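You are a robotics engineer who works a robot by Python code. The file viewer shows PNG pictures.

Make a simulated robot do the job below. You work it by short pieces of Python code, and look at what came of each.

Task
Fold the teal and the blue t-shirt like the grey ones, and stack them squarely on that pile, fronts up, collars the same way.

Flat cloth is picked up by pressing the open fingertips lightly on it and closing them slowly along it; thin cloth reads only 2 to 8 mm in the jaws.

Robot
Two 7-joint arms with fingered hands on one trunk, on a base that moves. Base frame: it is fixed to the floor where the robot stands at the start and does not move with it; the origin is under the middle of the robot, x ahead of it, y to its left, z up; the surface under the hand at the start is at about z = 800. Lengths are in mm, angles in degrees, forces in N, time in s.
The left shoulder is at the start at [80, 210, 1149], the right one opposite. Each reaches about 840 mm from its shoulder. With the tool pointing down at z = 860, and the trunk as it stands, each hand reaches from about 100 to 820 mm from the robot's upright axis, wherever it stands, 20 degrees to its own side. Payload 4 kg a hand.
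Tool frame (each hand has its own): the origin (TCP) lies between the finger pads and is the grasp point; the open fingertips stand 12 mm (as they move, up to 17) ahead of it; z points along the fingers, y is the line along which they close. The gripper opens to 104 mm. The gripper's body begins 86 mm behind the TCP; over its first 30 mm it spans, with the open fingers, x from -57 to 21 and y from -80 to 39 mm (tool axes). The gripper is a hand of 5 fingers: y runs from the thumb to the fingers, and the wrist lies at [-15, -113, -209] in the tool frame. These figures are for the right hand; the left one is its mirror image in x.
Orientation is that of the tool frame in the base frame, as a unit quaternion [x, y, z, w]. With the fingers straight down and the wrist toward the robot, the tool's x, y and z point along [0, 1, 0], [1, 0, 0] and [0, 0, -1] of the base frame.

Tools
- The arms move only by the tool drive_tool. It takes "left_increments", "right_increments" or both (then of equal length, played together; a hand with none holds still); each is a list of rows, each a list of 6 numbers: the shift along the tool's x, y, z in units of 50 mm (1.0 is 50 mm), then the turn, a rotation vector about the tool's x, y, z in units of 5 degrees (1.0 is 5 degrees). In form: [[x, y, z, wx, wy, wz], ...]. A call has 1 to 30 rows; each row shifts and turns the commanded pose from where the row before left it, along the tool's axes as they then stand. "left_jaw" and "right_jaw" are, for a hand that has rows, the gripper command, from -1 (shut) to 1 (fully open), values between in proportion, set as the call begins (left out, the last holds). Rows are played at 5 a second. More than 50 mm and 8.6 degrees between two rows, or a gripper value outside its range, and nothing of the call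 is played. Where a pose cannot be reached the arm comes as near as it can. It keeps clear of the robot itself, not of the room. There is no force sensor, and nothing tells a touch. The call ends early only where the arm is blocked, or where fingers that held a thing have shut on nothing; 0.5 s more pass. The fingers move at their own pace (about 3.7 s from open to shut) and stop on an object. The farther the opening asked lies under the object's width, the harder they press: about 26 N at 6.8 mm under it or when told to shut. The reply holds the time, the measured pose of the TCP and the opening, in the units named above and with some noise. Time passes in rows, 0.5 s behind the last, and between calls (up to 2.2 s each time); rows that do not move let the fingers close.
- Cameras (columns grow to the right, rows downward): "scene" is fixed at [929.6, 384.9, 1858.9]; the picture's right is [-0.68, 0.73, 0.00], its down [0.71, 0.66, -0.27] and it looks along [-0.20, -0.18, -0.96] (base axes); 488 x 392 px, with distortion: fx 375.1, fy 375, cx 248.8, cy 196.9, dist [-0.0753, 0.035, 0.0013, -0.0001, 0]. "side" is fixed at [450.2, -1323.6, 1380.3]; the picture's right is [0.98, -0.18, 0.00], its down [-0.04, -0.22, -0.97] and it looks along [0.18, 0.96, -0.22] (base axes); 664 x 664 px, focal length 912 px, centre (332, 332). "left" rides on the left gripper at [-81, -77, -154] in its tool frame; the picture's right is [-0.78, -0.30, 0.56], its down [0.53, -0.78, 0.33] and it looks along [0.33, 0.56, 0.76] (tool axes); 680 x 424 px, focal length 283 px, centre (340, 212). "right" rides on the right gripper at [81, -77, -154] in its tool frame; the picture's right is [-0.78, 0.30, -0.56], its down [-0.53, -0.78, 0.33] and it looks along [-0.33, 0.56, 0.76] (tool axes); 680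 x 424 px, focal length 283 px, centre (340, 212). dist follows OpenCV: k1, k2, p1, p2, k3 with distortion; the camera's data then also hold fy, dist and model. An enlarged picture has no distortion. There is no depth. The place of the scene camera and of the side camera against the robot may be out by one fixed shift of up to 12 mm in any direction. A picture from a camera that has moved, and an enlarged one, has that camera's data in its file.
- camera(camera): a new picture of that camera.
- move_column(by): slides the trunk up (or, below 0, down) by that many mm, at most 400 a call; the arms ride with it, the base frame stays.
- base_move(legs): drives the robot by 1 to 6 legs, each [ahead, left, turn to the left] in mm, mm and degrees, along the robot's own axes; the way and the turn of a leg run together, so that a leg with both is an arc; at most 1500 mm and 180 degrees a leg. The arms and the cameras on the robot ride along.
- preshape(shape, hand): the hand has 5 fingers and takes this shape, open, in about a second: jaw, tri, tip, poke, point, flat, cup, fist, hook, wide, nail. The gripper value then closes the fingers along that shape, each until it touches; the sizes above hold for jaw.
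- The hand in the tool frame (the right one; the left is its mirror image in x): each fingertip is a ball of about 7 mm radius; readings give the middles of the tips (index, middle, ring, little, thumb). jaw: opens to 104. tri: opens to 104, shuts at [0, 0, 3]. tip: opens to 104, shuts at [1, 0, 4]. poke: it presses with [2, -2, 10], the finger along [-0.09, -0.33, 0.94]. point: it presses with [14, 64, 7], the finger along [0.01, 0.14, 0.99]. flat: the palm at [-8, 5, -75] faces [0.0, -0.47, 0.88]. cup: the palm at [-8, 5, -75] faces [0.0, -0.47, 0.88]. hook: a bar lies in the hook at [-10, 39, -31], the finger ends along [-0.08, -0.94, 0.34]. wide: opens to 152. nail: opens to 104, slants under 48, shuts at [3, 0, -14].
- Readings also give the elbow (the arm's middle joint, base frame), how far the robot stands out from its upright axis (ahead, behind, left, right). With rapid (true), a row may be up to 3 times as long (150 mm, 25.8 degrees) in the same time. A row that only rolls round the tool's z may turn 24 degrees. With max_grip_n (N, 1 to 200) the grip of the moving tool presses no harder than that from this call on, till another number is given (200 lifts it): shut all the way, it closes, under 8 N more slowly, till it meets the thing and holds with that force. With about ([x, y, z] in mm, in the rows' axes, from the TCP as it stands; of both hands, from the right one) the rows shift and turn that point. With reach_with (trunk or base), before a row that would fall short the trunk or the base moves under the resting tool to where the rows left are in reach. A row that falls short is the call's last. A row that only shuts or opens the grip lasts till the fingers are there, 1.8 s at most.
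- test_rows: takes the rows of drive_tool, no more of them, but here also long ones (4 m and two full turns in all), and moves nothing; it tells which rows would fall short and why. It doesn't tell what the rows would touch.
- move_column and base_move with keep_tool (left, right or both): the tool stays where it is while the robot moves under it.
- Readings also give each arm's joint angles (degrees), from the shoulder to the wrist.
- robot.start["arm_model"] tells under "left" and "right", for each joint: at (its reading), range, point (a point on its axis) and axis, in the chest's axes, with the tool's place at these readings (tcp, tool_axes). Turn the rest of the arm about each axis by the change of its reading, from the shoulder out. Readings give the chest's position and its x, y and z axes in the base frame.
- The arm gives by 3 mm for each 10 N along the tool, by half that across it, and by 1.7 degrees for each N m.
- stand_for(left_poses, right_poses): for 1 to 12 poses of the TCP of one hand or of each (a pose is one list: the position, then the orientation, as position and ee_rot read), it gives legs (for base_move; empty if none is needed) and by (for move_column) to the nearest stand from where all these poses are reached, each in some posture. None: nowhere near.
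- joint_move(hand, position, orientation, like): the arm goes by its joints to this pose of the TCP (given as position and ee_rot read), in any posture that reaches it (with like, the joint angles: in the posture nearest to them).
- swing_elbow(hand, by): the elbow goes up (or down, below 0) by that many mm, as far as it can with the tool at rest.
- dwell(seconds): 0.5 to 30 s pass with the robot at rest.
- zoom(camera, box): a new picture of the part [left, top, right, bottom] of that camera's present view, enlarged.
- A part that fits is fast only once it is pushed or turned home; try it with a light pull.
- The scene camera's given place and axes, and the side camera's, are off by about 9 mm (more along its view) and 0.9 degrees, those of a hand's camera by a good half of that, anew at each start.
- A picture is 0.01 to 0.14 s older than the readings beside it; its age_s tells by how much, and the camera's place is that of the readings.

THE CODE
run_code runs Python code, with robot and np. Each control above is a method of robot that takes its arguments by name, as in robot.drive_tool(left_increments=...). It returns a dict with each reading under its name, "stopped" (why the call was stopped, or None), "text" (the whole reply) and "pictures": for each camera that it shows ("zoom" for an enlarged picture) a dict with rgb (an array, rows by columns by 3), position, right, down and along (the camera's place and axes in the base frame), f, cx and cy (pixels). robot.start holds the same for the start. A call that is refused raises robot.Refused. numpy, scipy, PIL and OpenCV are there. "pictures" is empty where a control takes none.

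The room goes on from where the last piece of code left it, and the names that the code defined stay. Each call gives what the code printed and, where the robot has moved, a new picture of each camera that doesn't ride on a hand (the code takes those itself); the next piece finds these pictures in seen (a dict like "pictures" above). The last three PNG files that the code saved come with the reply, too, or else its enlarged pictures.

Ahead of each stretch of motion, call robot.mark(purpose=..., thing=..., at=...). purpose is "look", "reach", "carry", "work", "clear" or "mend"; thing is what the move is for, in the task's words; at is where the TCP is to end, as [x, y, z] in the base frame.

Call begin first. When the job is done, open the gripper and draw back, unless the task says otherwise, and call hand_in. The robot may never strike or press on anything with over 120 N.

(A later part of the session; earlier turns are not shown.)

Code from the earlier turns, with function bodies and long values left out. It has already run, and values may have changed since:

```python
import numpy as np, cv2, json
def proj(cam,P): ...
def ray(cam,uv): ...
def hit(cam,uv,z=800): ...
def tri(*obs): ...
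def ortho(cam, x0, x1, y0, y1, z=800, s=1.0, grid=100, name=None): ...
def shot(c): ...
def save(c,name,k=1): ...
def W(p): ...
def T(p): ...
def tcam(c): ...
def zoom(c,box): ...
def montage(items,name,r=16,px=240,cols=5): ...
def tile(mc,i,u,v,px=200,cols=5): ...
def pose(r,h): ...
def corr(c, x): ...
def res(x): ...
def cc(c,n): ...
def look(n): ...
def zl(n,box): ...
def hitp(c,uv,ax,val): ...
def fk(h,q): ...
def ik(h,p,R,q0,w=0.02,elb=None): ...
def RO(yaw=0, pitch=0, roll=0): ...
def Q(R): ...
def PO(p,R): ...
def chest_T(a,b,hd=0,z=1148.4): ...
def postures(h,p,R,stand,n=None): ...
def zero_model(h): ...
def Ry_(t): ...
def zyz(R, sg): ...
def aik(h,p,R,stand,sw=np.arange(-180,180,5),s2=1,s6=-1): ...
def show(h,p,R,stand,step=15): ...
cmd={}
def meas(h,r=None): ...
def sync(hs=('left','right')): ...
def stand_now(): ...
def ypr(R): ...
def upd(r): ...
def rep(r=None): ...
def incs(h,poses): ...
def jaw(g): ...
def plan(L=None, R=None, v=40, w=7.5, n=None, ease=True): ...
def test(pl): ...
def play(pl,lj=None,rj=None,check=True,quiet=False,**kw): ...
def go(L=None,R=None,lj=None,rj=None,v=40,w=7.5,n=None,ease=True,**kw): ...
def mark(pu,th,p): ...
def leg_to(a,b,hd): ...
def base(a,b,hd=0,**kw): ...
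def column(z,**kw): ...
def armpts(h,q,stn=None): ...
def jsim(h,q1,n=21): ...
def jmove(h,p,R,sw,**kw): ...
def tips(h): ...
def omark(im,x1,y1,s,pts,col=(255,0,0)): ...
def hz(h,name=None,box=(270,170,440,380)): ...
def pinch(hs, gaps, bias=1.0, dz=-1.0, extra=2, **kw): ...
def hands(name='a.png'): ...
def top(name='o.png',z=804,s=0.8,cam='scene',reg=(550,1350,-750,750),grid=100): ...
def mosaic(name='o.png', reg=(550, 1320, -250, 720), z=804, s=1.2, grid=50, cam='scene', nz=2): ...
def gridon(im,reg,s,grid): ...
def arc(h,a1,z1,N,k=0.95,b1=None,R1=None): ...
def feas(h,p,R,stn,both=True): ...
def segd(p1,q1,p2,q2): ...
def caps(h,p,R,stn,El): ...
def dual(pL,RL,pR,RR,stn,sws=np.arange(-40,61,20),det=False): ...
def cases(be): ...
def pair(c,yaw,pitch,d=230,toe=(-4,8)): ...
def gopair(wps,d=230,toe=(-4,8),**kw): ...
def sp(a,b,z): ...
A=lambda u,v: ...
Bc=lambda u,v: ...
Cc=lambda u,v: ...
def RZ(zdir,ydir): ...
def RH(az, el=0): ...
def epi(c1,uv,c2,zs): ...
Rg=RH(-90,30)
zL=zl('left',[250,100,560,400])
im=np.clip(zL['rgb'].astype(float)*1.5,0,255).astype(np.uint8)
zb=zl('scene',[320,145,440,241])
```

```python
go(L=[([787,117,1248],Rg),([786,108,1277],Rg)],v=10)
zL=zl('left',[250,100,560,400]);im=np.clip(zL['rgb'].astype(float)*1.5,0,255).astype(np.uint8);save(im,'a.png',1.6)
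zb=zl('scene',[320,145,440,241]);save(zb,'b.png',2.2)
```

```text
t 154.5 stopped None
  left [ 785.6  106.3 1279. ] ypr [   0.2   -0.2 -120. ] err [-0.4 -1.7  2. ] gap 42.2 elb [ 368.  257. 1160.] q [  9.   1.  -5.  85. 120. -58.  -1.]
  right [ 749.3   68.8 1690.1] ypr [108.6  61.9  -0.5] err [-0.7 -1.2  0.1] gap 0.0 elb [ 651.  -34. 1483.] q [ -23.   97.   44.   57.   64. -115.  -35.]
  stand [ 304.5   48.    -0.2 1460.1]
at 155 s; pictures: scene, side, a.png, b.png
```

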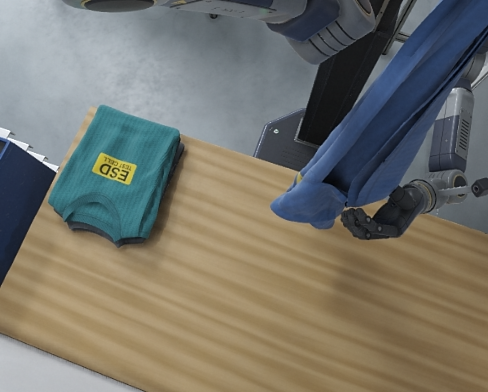

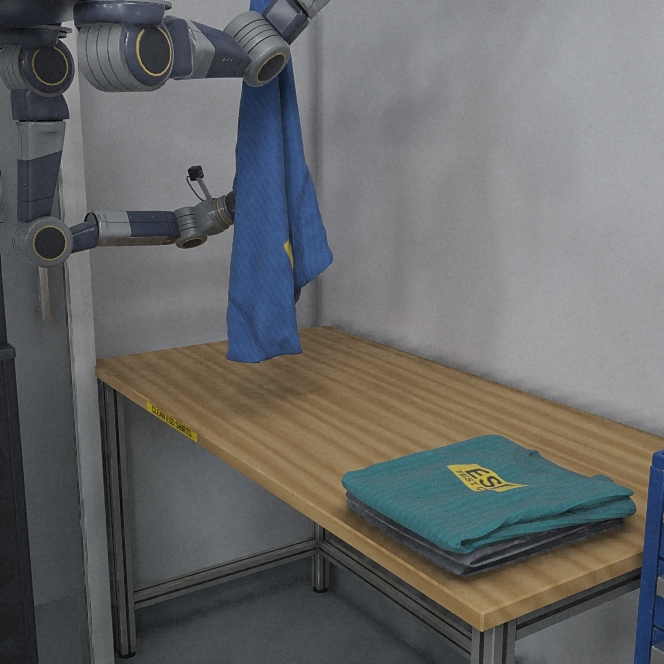

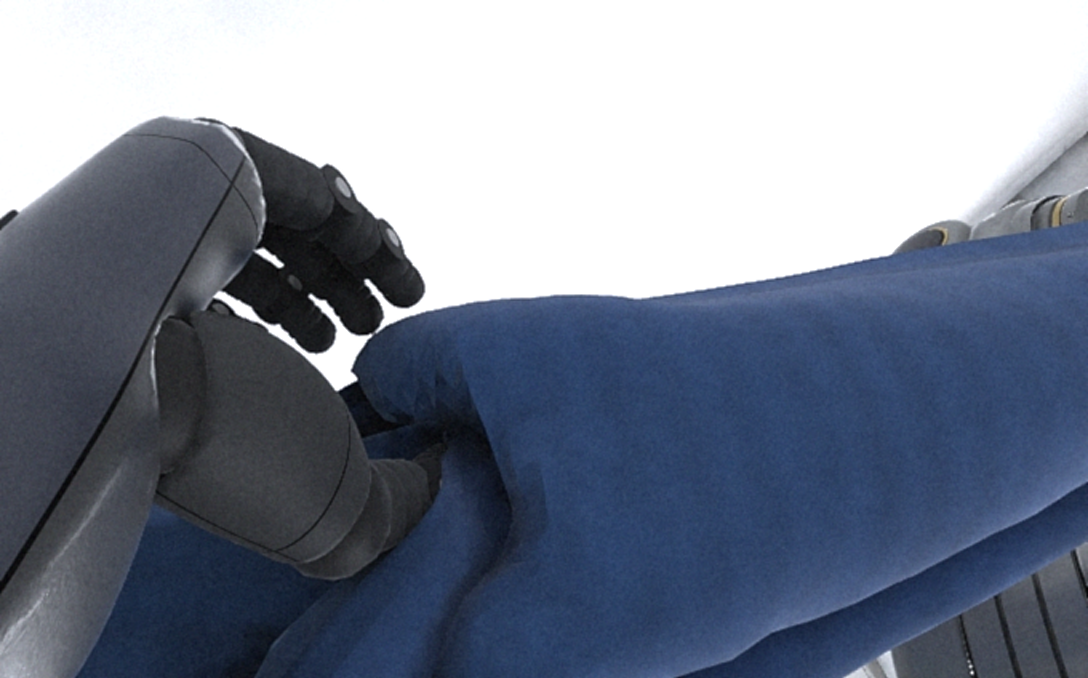

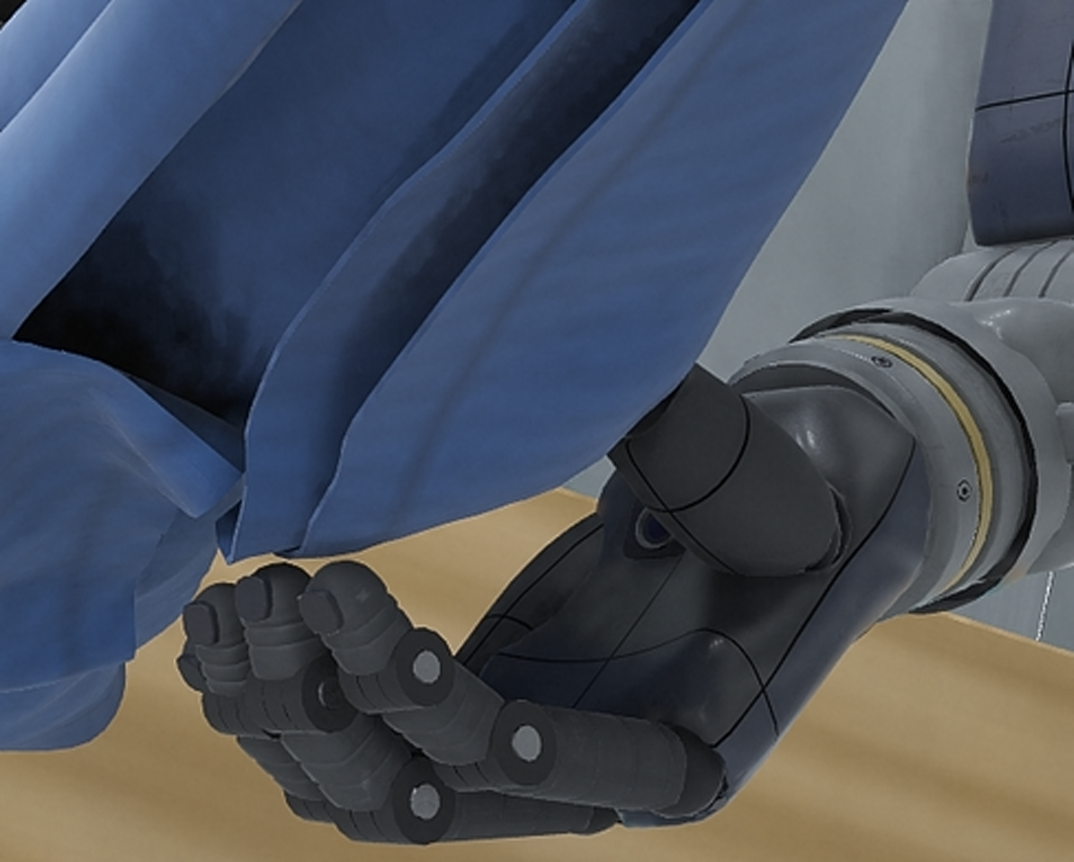

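```python
mark('carry','blue t-shirt',[792,108,1279])
p,R=cmd['left']
play({'left':[(p+np.array([min(1.5*(i+1),8),0,min(i+1,2)]),R) for i in range(10)]},lj=0)
zL=zl('left',[250,100,560,400]);im=np.clip(zL['rgb'].astype(float)*1.5,0,255).astype(np.uint8);save(im,'a.png',1.6)
zb=zl('scene',[320,145,440,241]);save(zb,'b.png',2.2)
```

```text
t 157.6 stopped None
  left [ 793.6  106.7 1280.9] ypr [   0.2   -0.2 -120.1] err [-0.4 -1.3  1.9] gap 0.0 elb [ 376.  257. 1160.] q [  9.   3.  -5.  84. 120. -58.  -0.]
  right [ 749.2   68.8 1690.1] ypr [108.6  61.9  -0.5] err [-0.8 -1.2  0.1] gap 0.0 elb [ 651.  -34. 1483.] q [ -23.   97.   44.   57.   64. -115.  -35.]
  stand [ 304.5   48.    -0.2 1460.1]
at 158 s; pictures: scene, side, a.png, b.png
```

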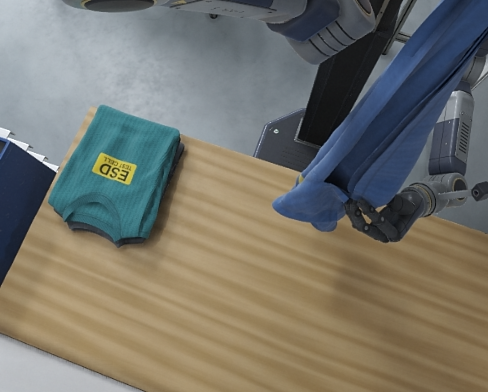

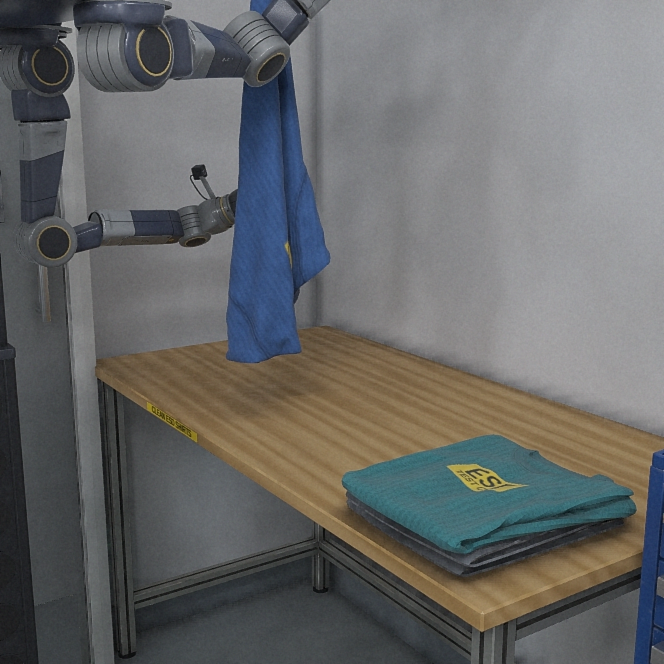

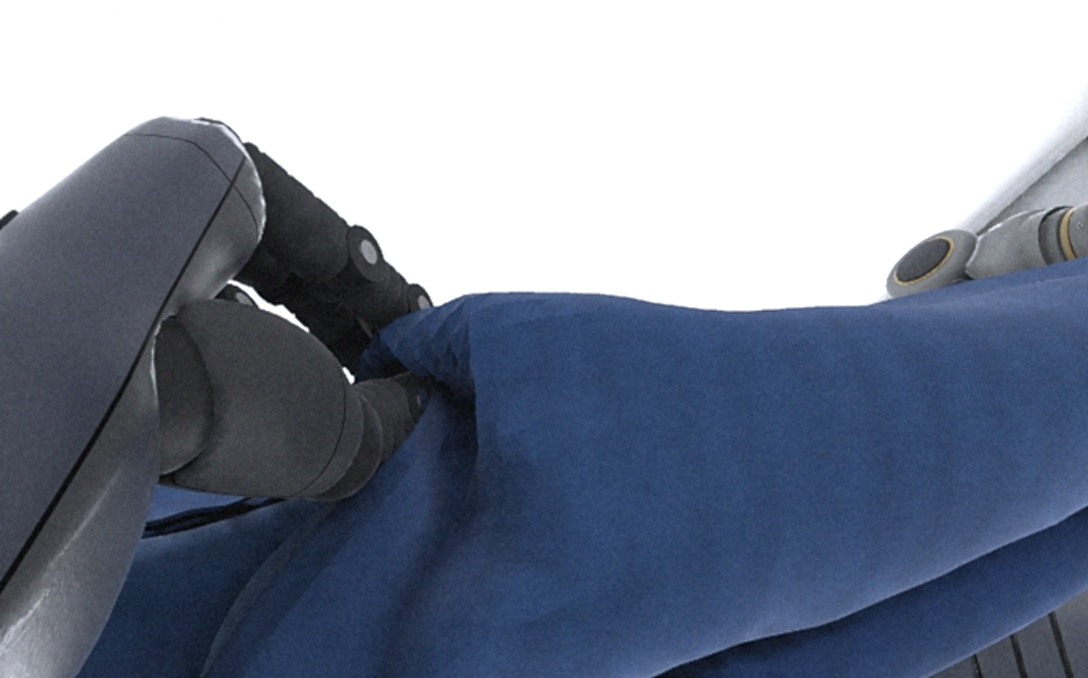

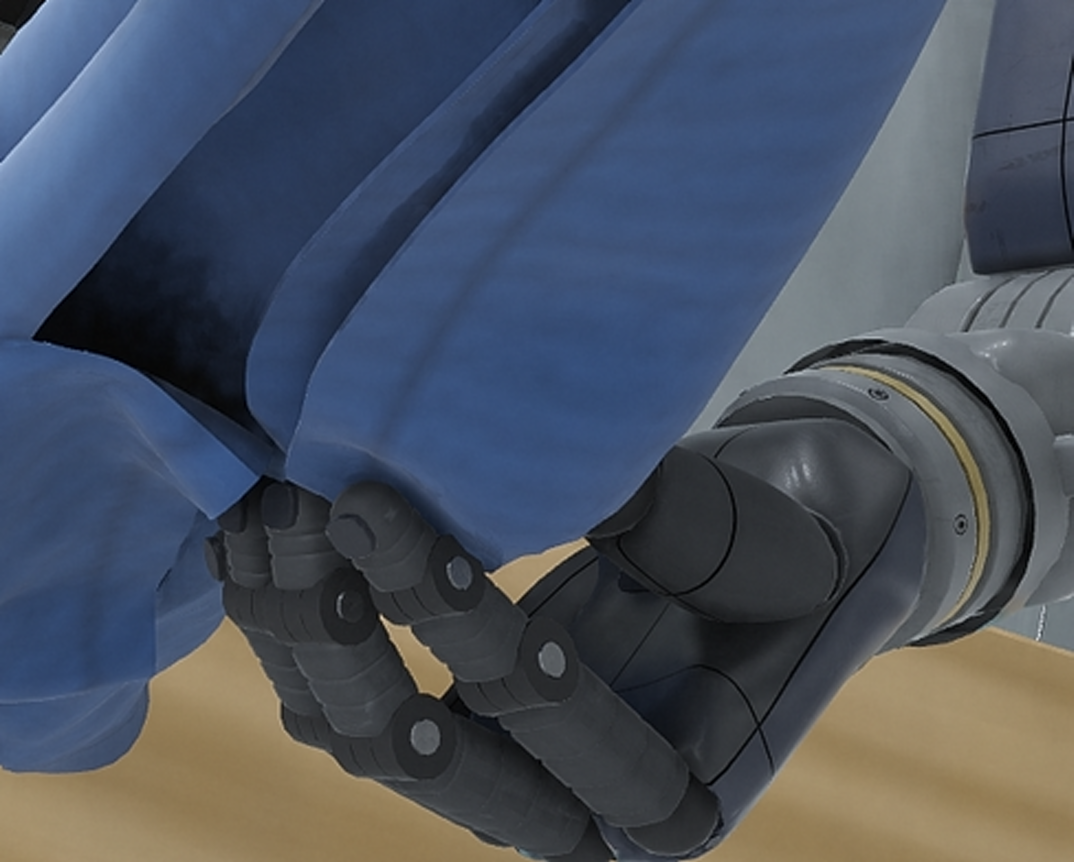

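```python
pl=plan(L=[([810,180,1360],RZ([0.5,-0.8,0.3],[0.8,0.5,0.3])),([815,230,1500],RO(-35,85,-35)),([800,255,1600],RO(-10,70))],R=[([770,30,1680],RO(80,62)),([790,-70,1650],RO(40,62)),([800,-140,1600],RO(10,62))],v=22,w=5)
print(len(pl['left']),test(pl),[round(np.linalg.norm(a[0]-b[0])) for a,b in zip(pl['left'],pl['right'])])
mark('work','blue t-shirt',[800,255,1600])
play(pl)
save(zl('side',[100,0,520,420]),'b.png',1.5)
Lc=look('left');Rc=look('right');save(np.hstack([Lc['rgb'],Rc['rgb']]),'c.png')
```

```text
38 every row is in reach [412, 405, 397, 390, 383, 377, 371, 365, 359, 354, 349, 344, 340, 337, 334, 332, 330, 329, 329, 329, 330, 331, 333, 335, 337, 340, 343, 347, 351, 355, 360, 365, 370, 375, 381, 387, 392, 395]
t 169.4 stopped None
  left [ 797.9  252.9 1602.3] ypr [-9.3 70.2 -0.5] err [-2.1 -2.1  2.3] gap 0.0 elb [ 590.  369. 1274.] q [ 28.  56. -11. 130.  27. -72.  11.]
  right [ 799.3 -140.3 1600.2] ypr [10.  62.2  0.2] err [-0.7 -0.3  0.2] gap 0.0 elb [ 642. -143. 1313.] q [ -4.  65.  13. 127.  14. -94.  -8.]
  stand [ 304.5   48.    -0.2 1459.5]
at 170 s; pictures: scene, side, b.png, c.png
```

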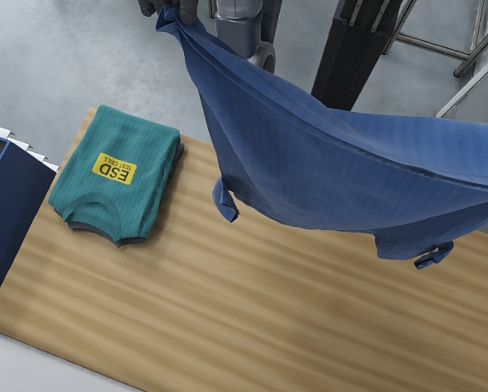

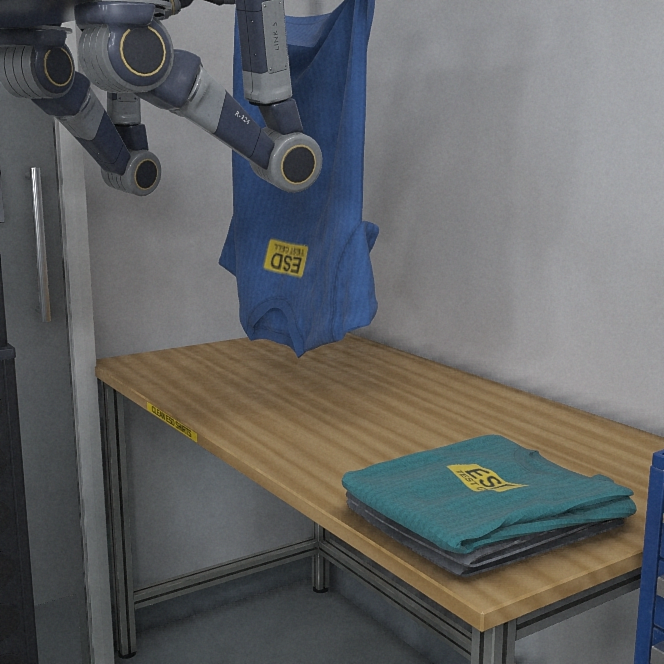

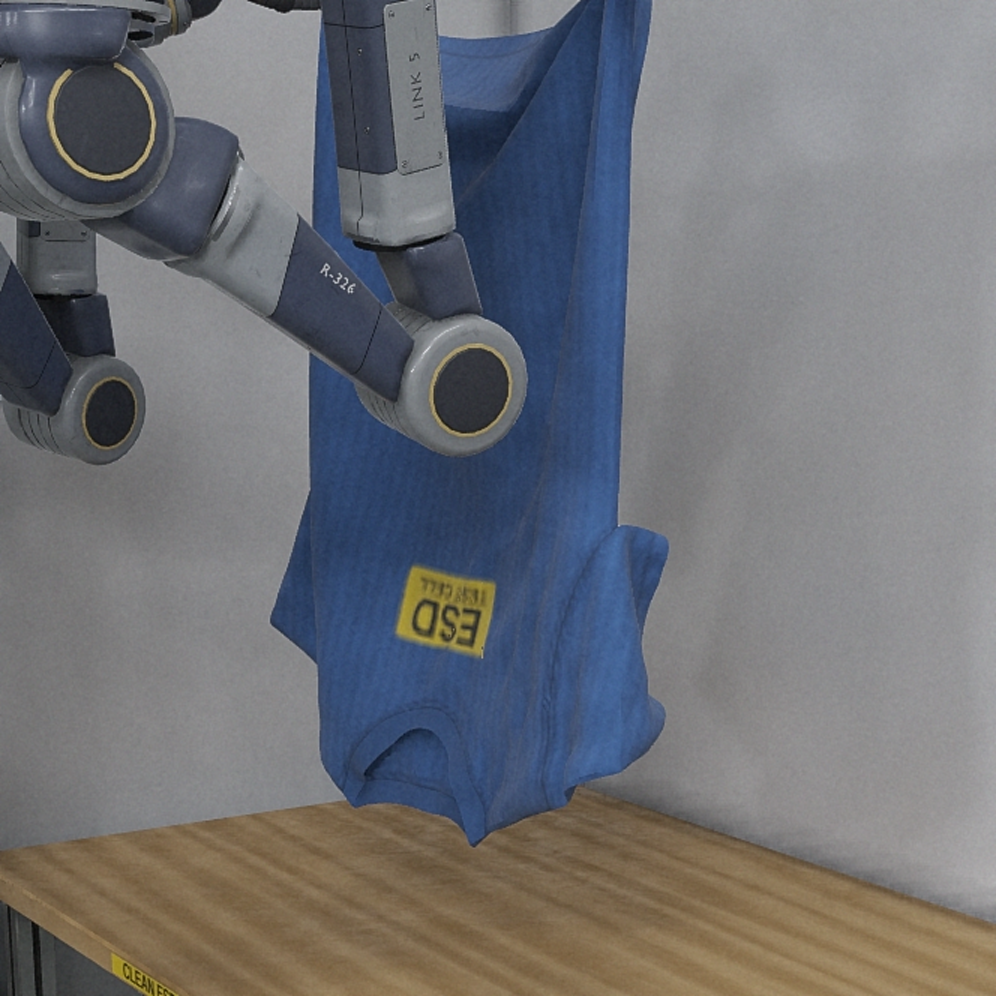

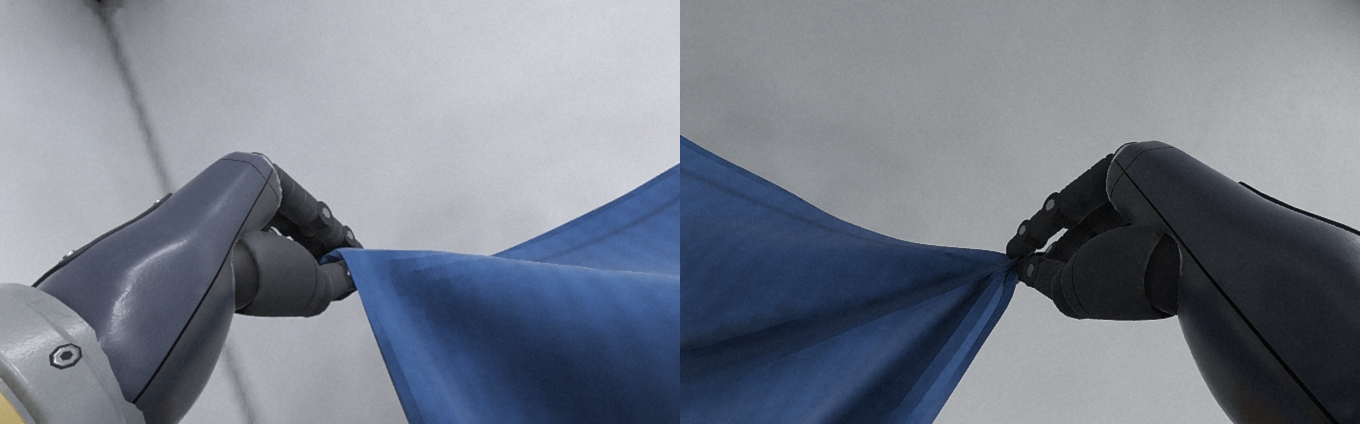

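```python
zb=zl('side',[100,0,520,420]);k=1.5
for n,uv in [('far hem',(490,39)),('near hem?',(490,108)),('armpit R',(618,525)),('peak R',(476,846)),('peak L',(355,806)),('shoulder R',(570,800)),('sleeve tip R',(664,720)),('sleeve low R',(668,542))]:
    print(n,hitp(zb,(uv[0]/k,uv[1]/k),0,800))
S=look('scene');save(S,'a.png',2.2)
save(zl('side',[220,0,400,110]),'b.png',1.4)
```

```text
far hem [ 800.    38.5 1554. ]
near hem? [ 800.    39.  1504.7]
armpit R [ 800.  -131.3 1206.4]
peak R [800.   66.3 924.1]
peak L [800.  273.4 916.1]
shoulder R [800.  -71.  990.5]
sleeve tip R [ 800.  -189.7 1072.8]
sleeve low R [ 800.  -191.6 1200. ]
at 173 s; pictures: a.png, b.png
```

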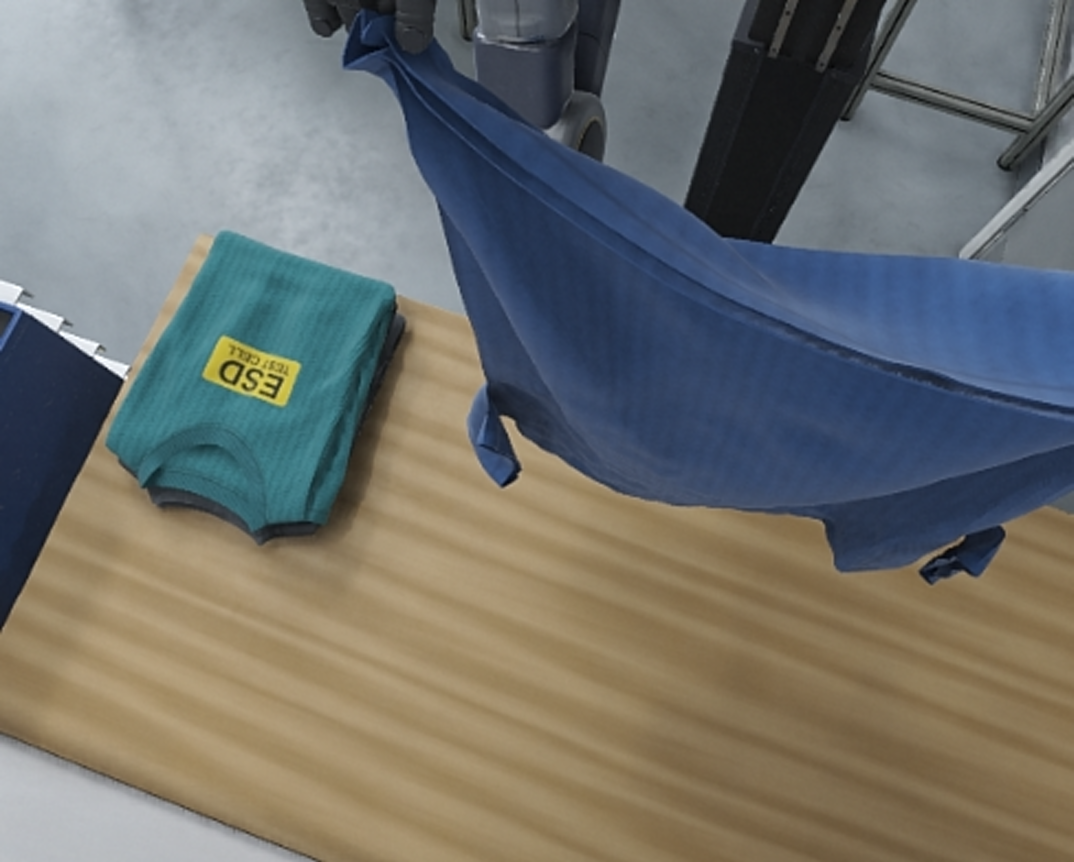

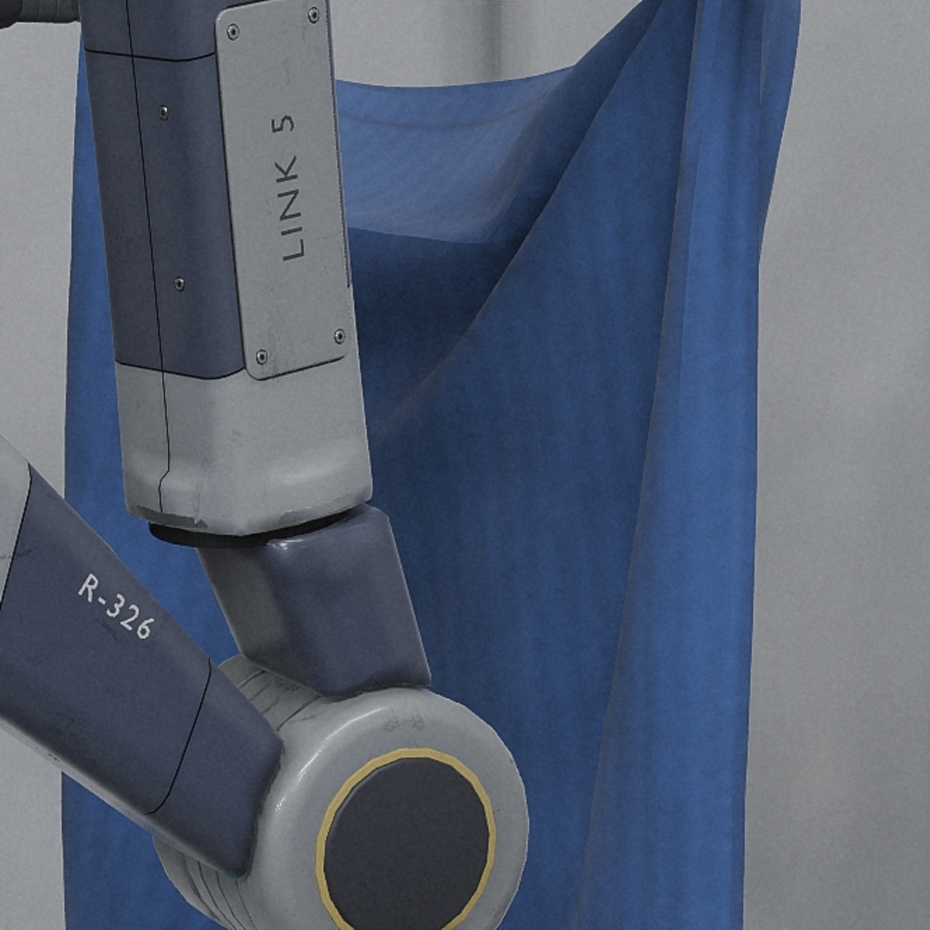

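```python
def lay(b,z,pt,yl=72,yr=72,d=428,ac=905): return ([ac-d/2,b,z],RO(yl,pt),[ac+d/2,b,z],RO(yr,pt))
for hd in(60,70):
  for b0 in(20,-30):
    stn=(500,b0,hd,1460); print(stn,[dual(*lay(*c),stn)[:2] for c in[(620,1590,62),(620,1490,60),(450,1340,52),(270,1165,42)]])
  for b0,zt in((-340,1300),(-300,1300),(-340,1360)):
    stn=(500,b0,hd,zt); print(stn,[dual(*lay(*c),stn)[:2] for c in[(270,1165,42),(100,1000,35),(-100,825,25),(-160,825,5)]])
```

```text
(500, 20, 60, 1460) [(np.float64(40.0), 222), (np.float64(40.0), 222), (np.float64(40.0), 158), (np.float64(39.0), 75)]
(500, -30, 60, 1460) [(np.float64(40.0), 222), (np.float64(40.0), 222), (np.float64(40.0), 189), (np.float64(40.0), 62)]
(500, -340, 60, 1300) [(np.float64(40.0), 217), (np.float64(40.0), 162), (np.float64(40.0), 53), (np.float64(39.0), 87)]
(500, -300, 60, 1300) [(np.float64(40.0), 213), (np.float64(40.0), 138), (np.float64(39.0), 80), (np.float64(39.0), 58)]
(500, -340, 60, 1360) [(np.float64(40.0), 214), (np.float64(40.0), 159), (np.float64(40.0), 99), (np.float64(40.0), 56)]
(500, 20, 70, 1460) [(np.float64(40.0), 222), (np.float64(40.0), 222), (np.float64(40.0), 130), (np.float64(39.0), 44)]
(500, -30, 70, 1460) [(np.float64(40.0), 222), (np.float64(40.0), 222), (np.float64(40.0), 166), (np.float64(39.0), 85)]
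(500, -340, 70, 1300) [(np.float64(40.0), 214), (np.float64(40.0), 140), (np.float64(39.0), 81), (np.float64(39.0), 59)]
(500, -300, 70, 1300) [(np.float64(40.0), 210), (np.float64(40.0), 114), (np.float64(39.0), 53), (np.float64(38.0), 69)]
(500, -340, 70, 1360) [(np.float64(40.0), 208), (np.float64(40.0), 138), (np.float64(40.0), 81), (np.float64(39.0), 79)]
at 173 s; pictures: none, as the robot has not moved
```

```python
mark('carry','blue t-shirt',[1119,615,1530])
base(490,-30,65)
def laypl(cs,**kw):
    P=[lay(*c) for c in cs]; return plan(L=[(p[0],p[1]) for p in P],R=[(p[2],p[3]) for p in P],**kw)
pl=laypl([(600,1540,62,72,72,424)],v=22,w=4); print(test(pl),[round(np.linalg.norm(a[0]-b[0])) for a,b in zip(pl['left'],pl['right'])])
play(pl)
save(zl('side',[60,0,520,460]),'b.png',1.5)
```

```text
t 176.9 stopped None
  left [ 502.6  503.7 1602.4] ypr [56.1 70.3 -0.2] err [0. 0. 0.] gap 0.0 elb [ 311.  363. 1274.] q [ 28.  56. -11. 130.  27. -72.  11.]
  right [ 860.9  343.  1601. ] ypr [75.7 62.2  0.2] err [0. 0. 0.] gap 0.0 elb [ 800.  200. 1314.] q [ -4.  65.  13. 127.  14. -94.  -8.]
  stand [ 487.2  -32.3   65.7 1459.5]
every row is in reach [393, 392, 393, 393, 394, 394, 395, 397, 398, 400, 402, 405, 407, 410, 413, 416, 419, 423, 424]
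t 182.3 stopped None
  left [ 693.2  600.6 1539.9] ypr [71.6 62.2  0.1] err [ 0.2  0.6 -0.1] gap 0.0 elb [ 434.  351. 1290.] q [ -3.  59. -28.  95. -29. -64.  35.]
  right [1116.6  601.2 1540.2] ypr [71.6 61.8  0.6] err [-0.4  1.2  0.2] gap 0.0 elb [ 867.  196. 1378.] q [  9.  78.  16.  43.  40. -34. -49.]
  stand [ 487.2  -32.3   65.7 1459.3]
at 183 s; pictures: scene, side, b.png
```

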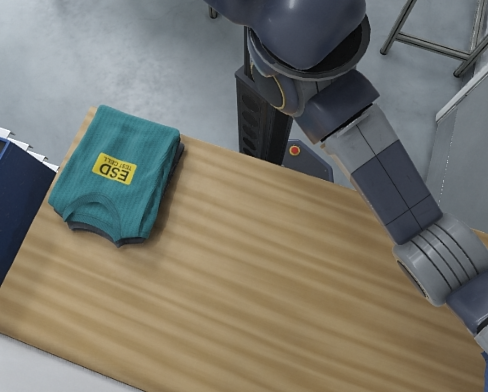

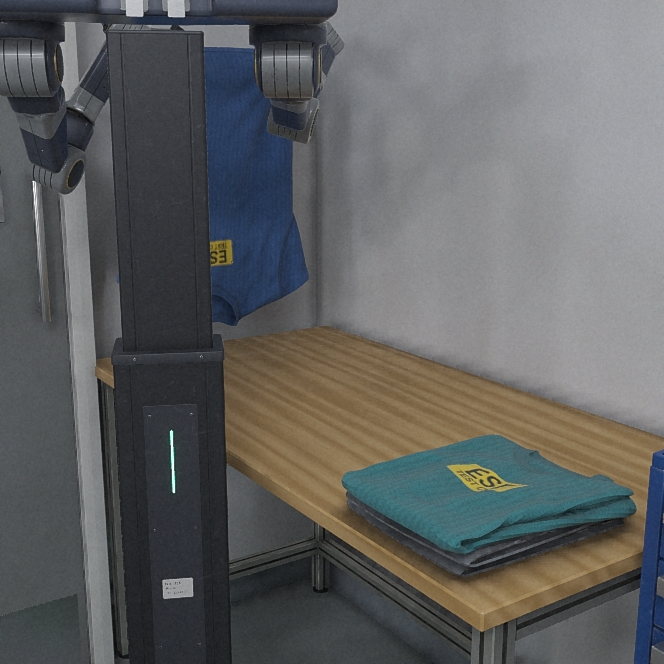

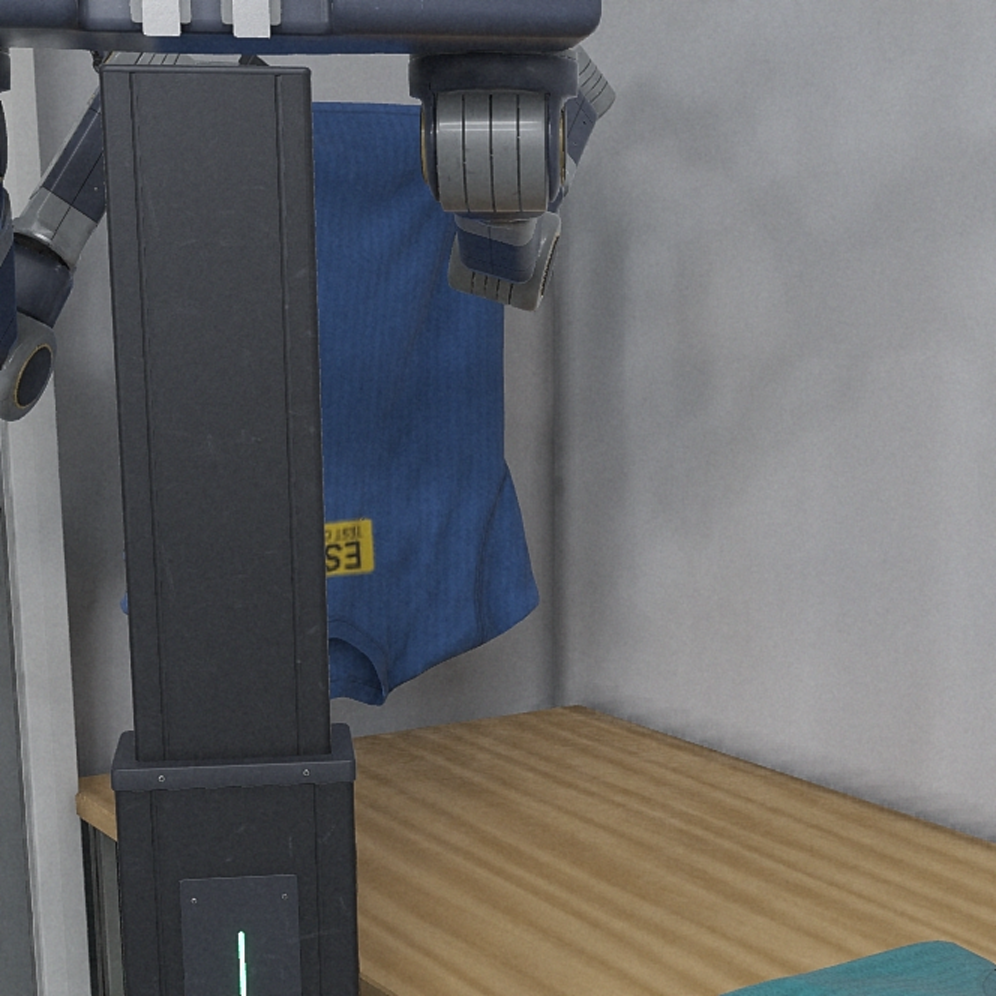

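```python
mark('carry','blue t-shirt',[1117,-100,828])
pl=laypl([(605,1495,60,72,72,424),(570,1460,58,72,72,424),(420,1325,50,72,72,424),(255,1172,42,72,72,424)],v=24,w=4); print(test(pl))
play(pl)
_=mosaic()
save(zl('side',[160,150,460,450]),'b.png',1.4)
```

```text
every row is in reach
t 188.8 stopped None
  left [ 692.8  254.8 1171.9] ypr [72.  42.1 -0.2] err [-0.2 -0.2 -0.1] gap 0.0 elb [ 342.  156. 1161.] q [-32.   7. -55. 100. -74. -96.  77.]
  right [1117.   256.1 1171.3] ypr [71.7 42.2  0.2] err [-0.   1.1 -0.7] gap 0.0 elb [ 772.    5. 1170.] q [ 31.  19.  27.  85.  65. -68. -72.]
  stand [ 487.2  -32.3   65.7 1459.7]
at 190 s; pictures: scene, side, o.png, b.png
```

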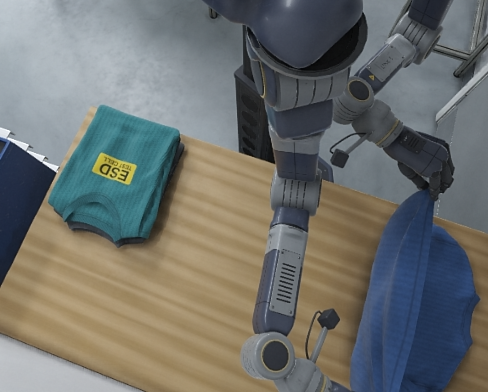

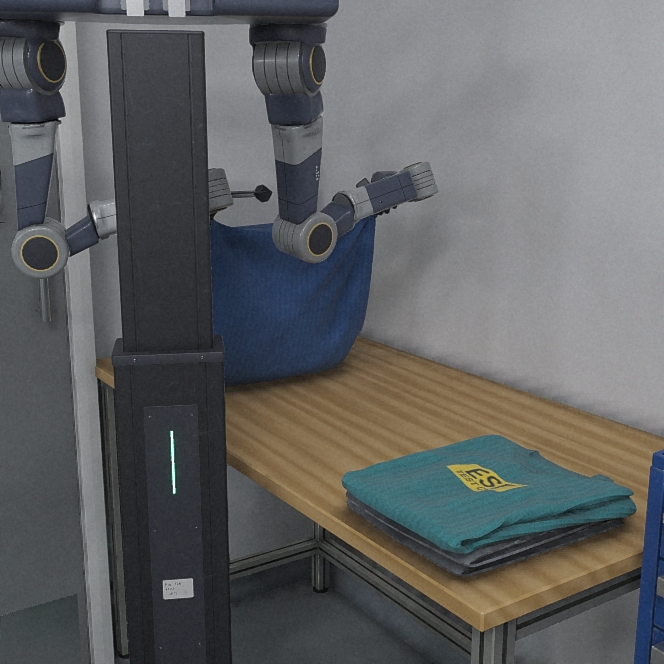

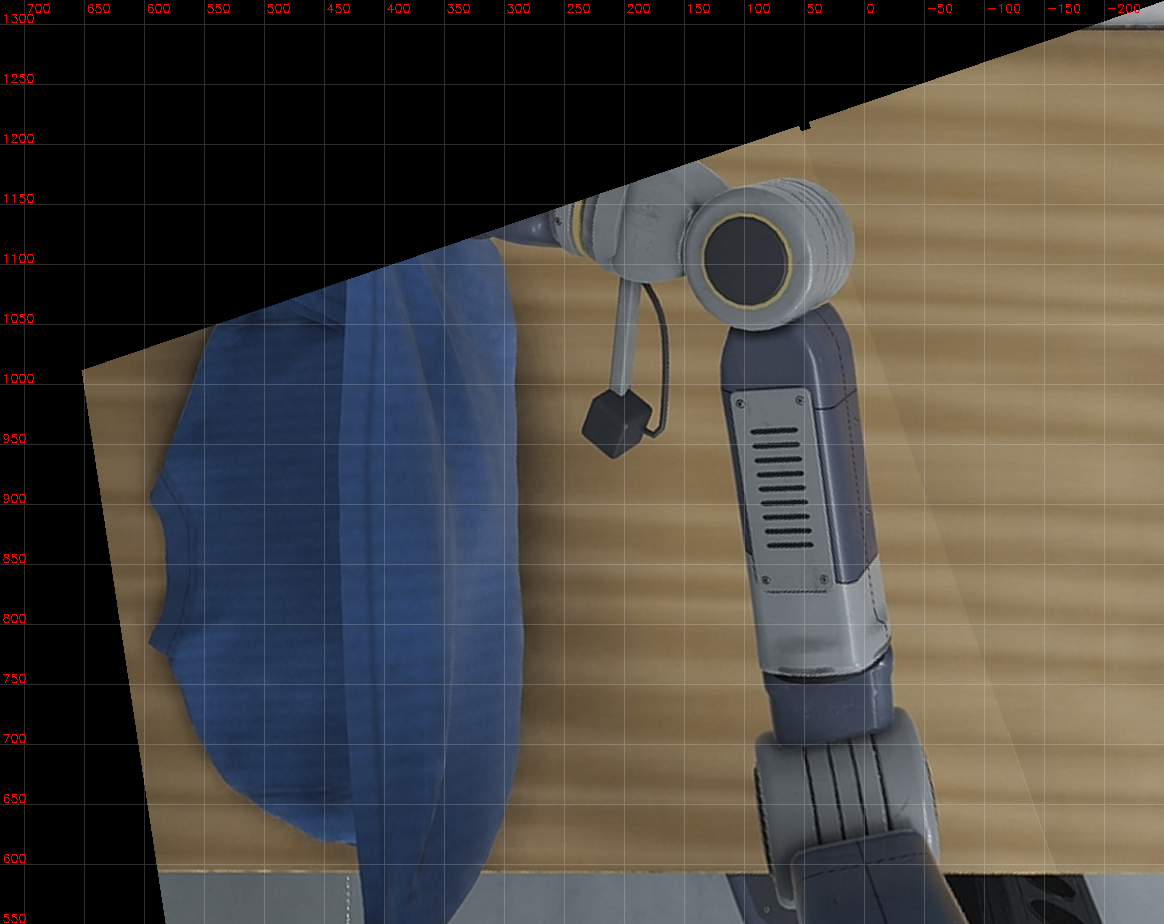

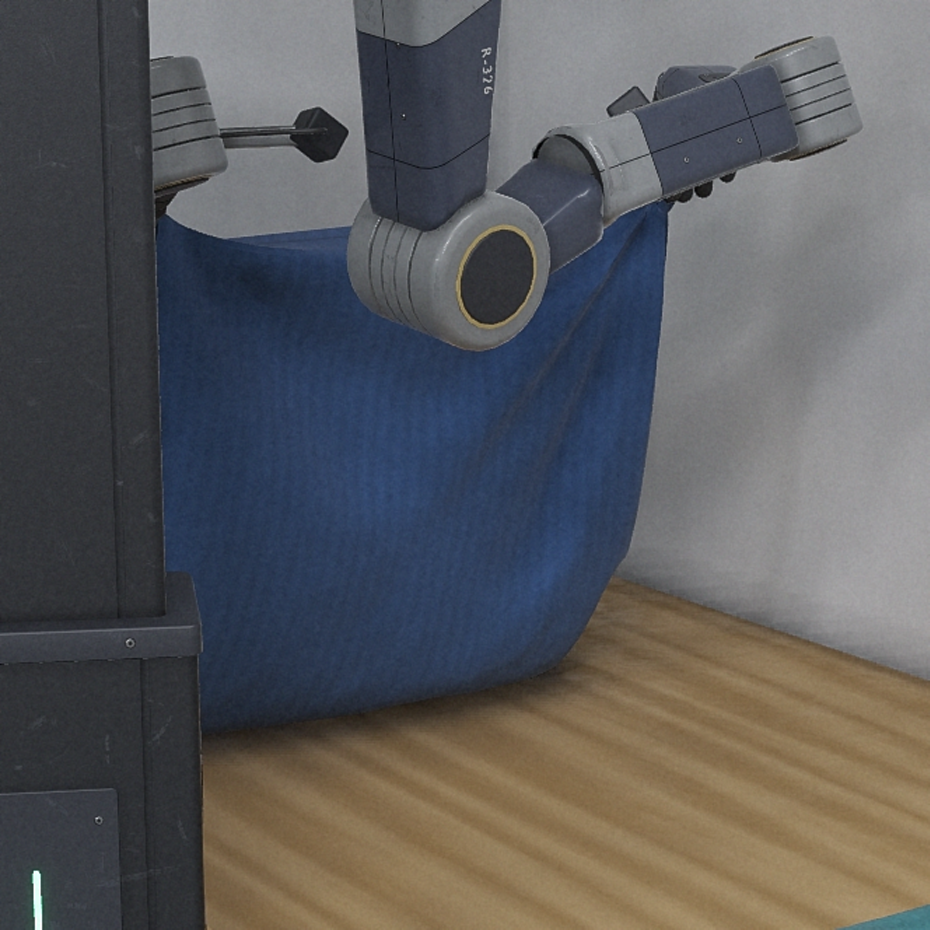

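```python
Lc=look('left');Rc=look('right')
def br(c,g=1.4): return np.clip(c['rgb'].astype(float)*g,0,255).astype(np.uint8)
save(br(Lc),'l.png',1.5);save(br(Rc),'r.png',1.5)
save(br(zl('scene',[380,190,488,392])),'b.png',2.2)
```

```text
at 190 s; pictures: l.png, r.png, b.png
```

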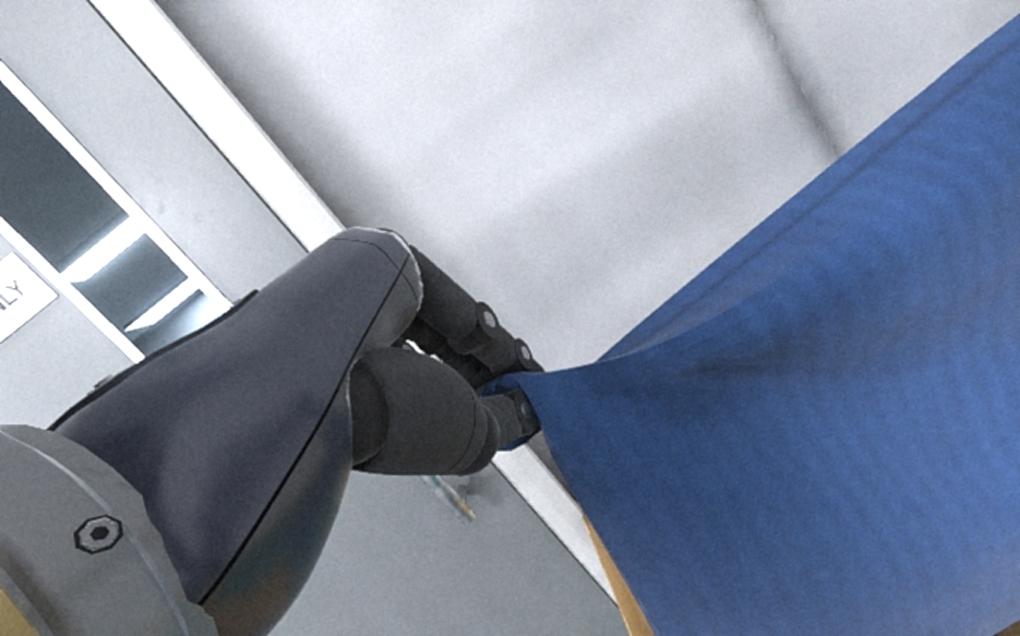

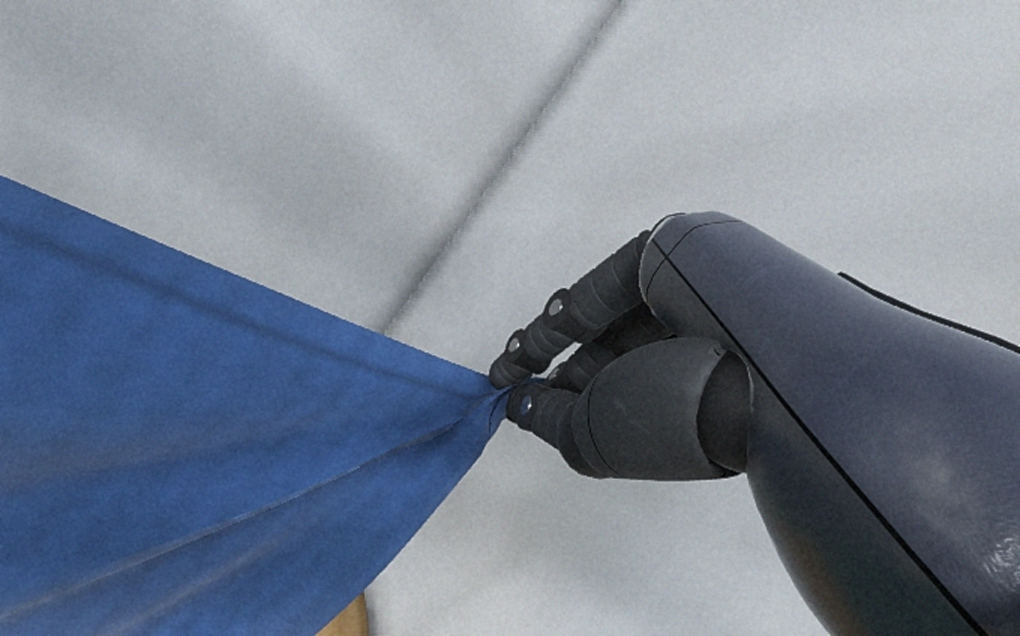

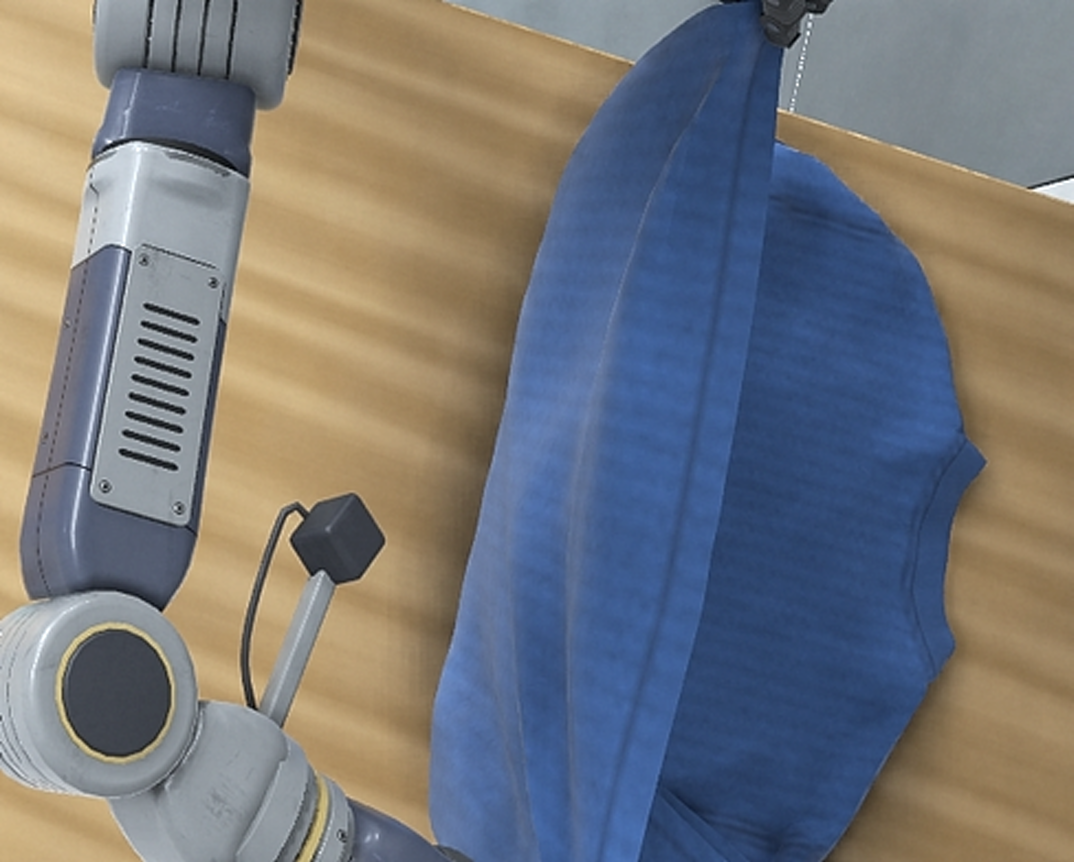

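```python
base(487,-300,65,keep_tool='both')
column(1320,keep_tool='both')
pl=laypl([(90,1010,36,72,72,424,897),(-60,865,30,72,72,424,890),(-115,826,26,72,72,424,890)],v=24,w=4); print(test(pl))
play(pl)
_=mosaic()
```

```text
t 195.6 stopped None
  left [ 693.4  257.7 1171.9] ypr [71.6 42.  -0.1] err [0. 0. 0.] gap 0.0 elb [ 347.  -77. 1166.] q [ -2.  15. -36.  91. -56. -51.  63.]
  right [1117.8  259.1 1171.3] ypr [71.6 42.2  0.2] err [0. 0. 0.] gap 0.0 elb [ 824. -148. 1238.] q [ 11.  46.  20.  45.  58. -34. -75.]
  stand [ 486.2 -297.1   64.5 1459.8]
t 198.5 stopped None
  left [ 693.8  258.  1173.2] ypr [71.6 42.  -0.1] err [0. 0. 0.] gap 0.0 elb [ 390.  -13. 1053.] q [ -6.  30. -33. 104. -37. -70.  43.]
  right [1117.9  259.3 1172.7] ypr [71.6 42.2  0.2] err [0. 0. 0.] gap 0.0 elb [ 841. -126. 1128.] q [ 11.  54.  17.  59.  35. -46. -46.]
  stand [ 486.3 -297.    64.5 1320.3]
every row is in reach
t 203.8 stopped None
  left [ 677.9 -115.4  824.4] ypr [72.  26.2  0.1] err [-0.1 -0.4 -1.6] gap 0.0 elb [ 380. -103. 1026.] q [ -49.   13.  -60.   67.  -46. -102.  115.]
  right [1101.1 -116.1  825.1] ypr [71.8 26.   0.1] err [-0.9 -1.1 -0.9] gap 0.0 elb [ 760. -282. 1026.] q [ 41.  15.  31.  61.  58. -71. -98.]
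  stand [ 486.3 -297.    64.5 1320.3]
at 204 s; pictures: scene, side, o.png
```

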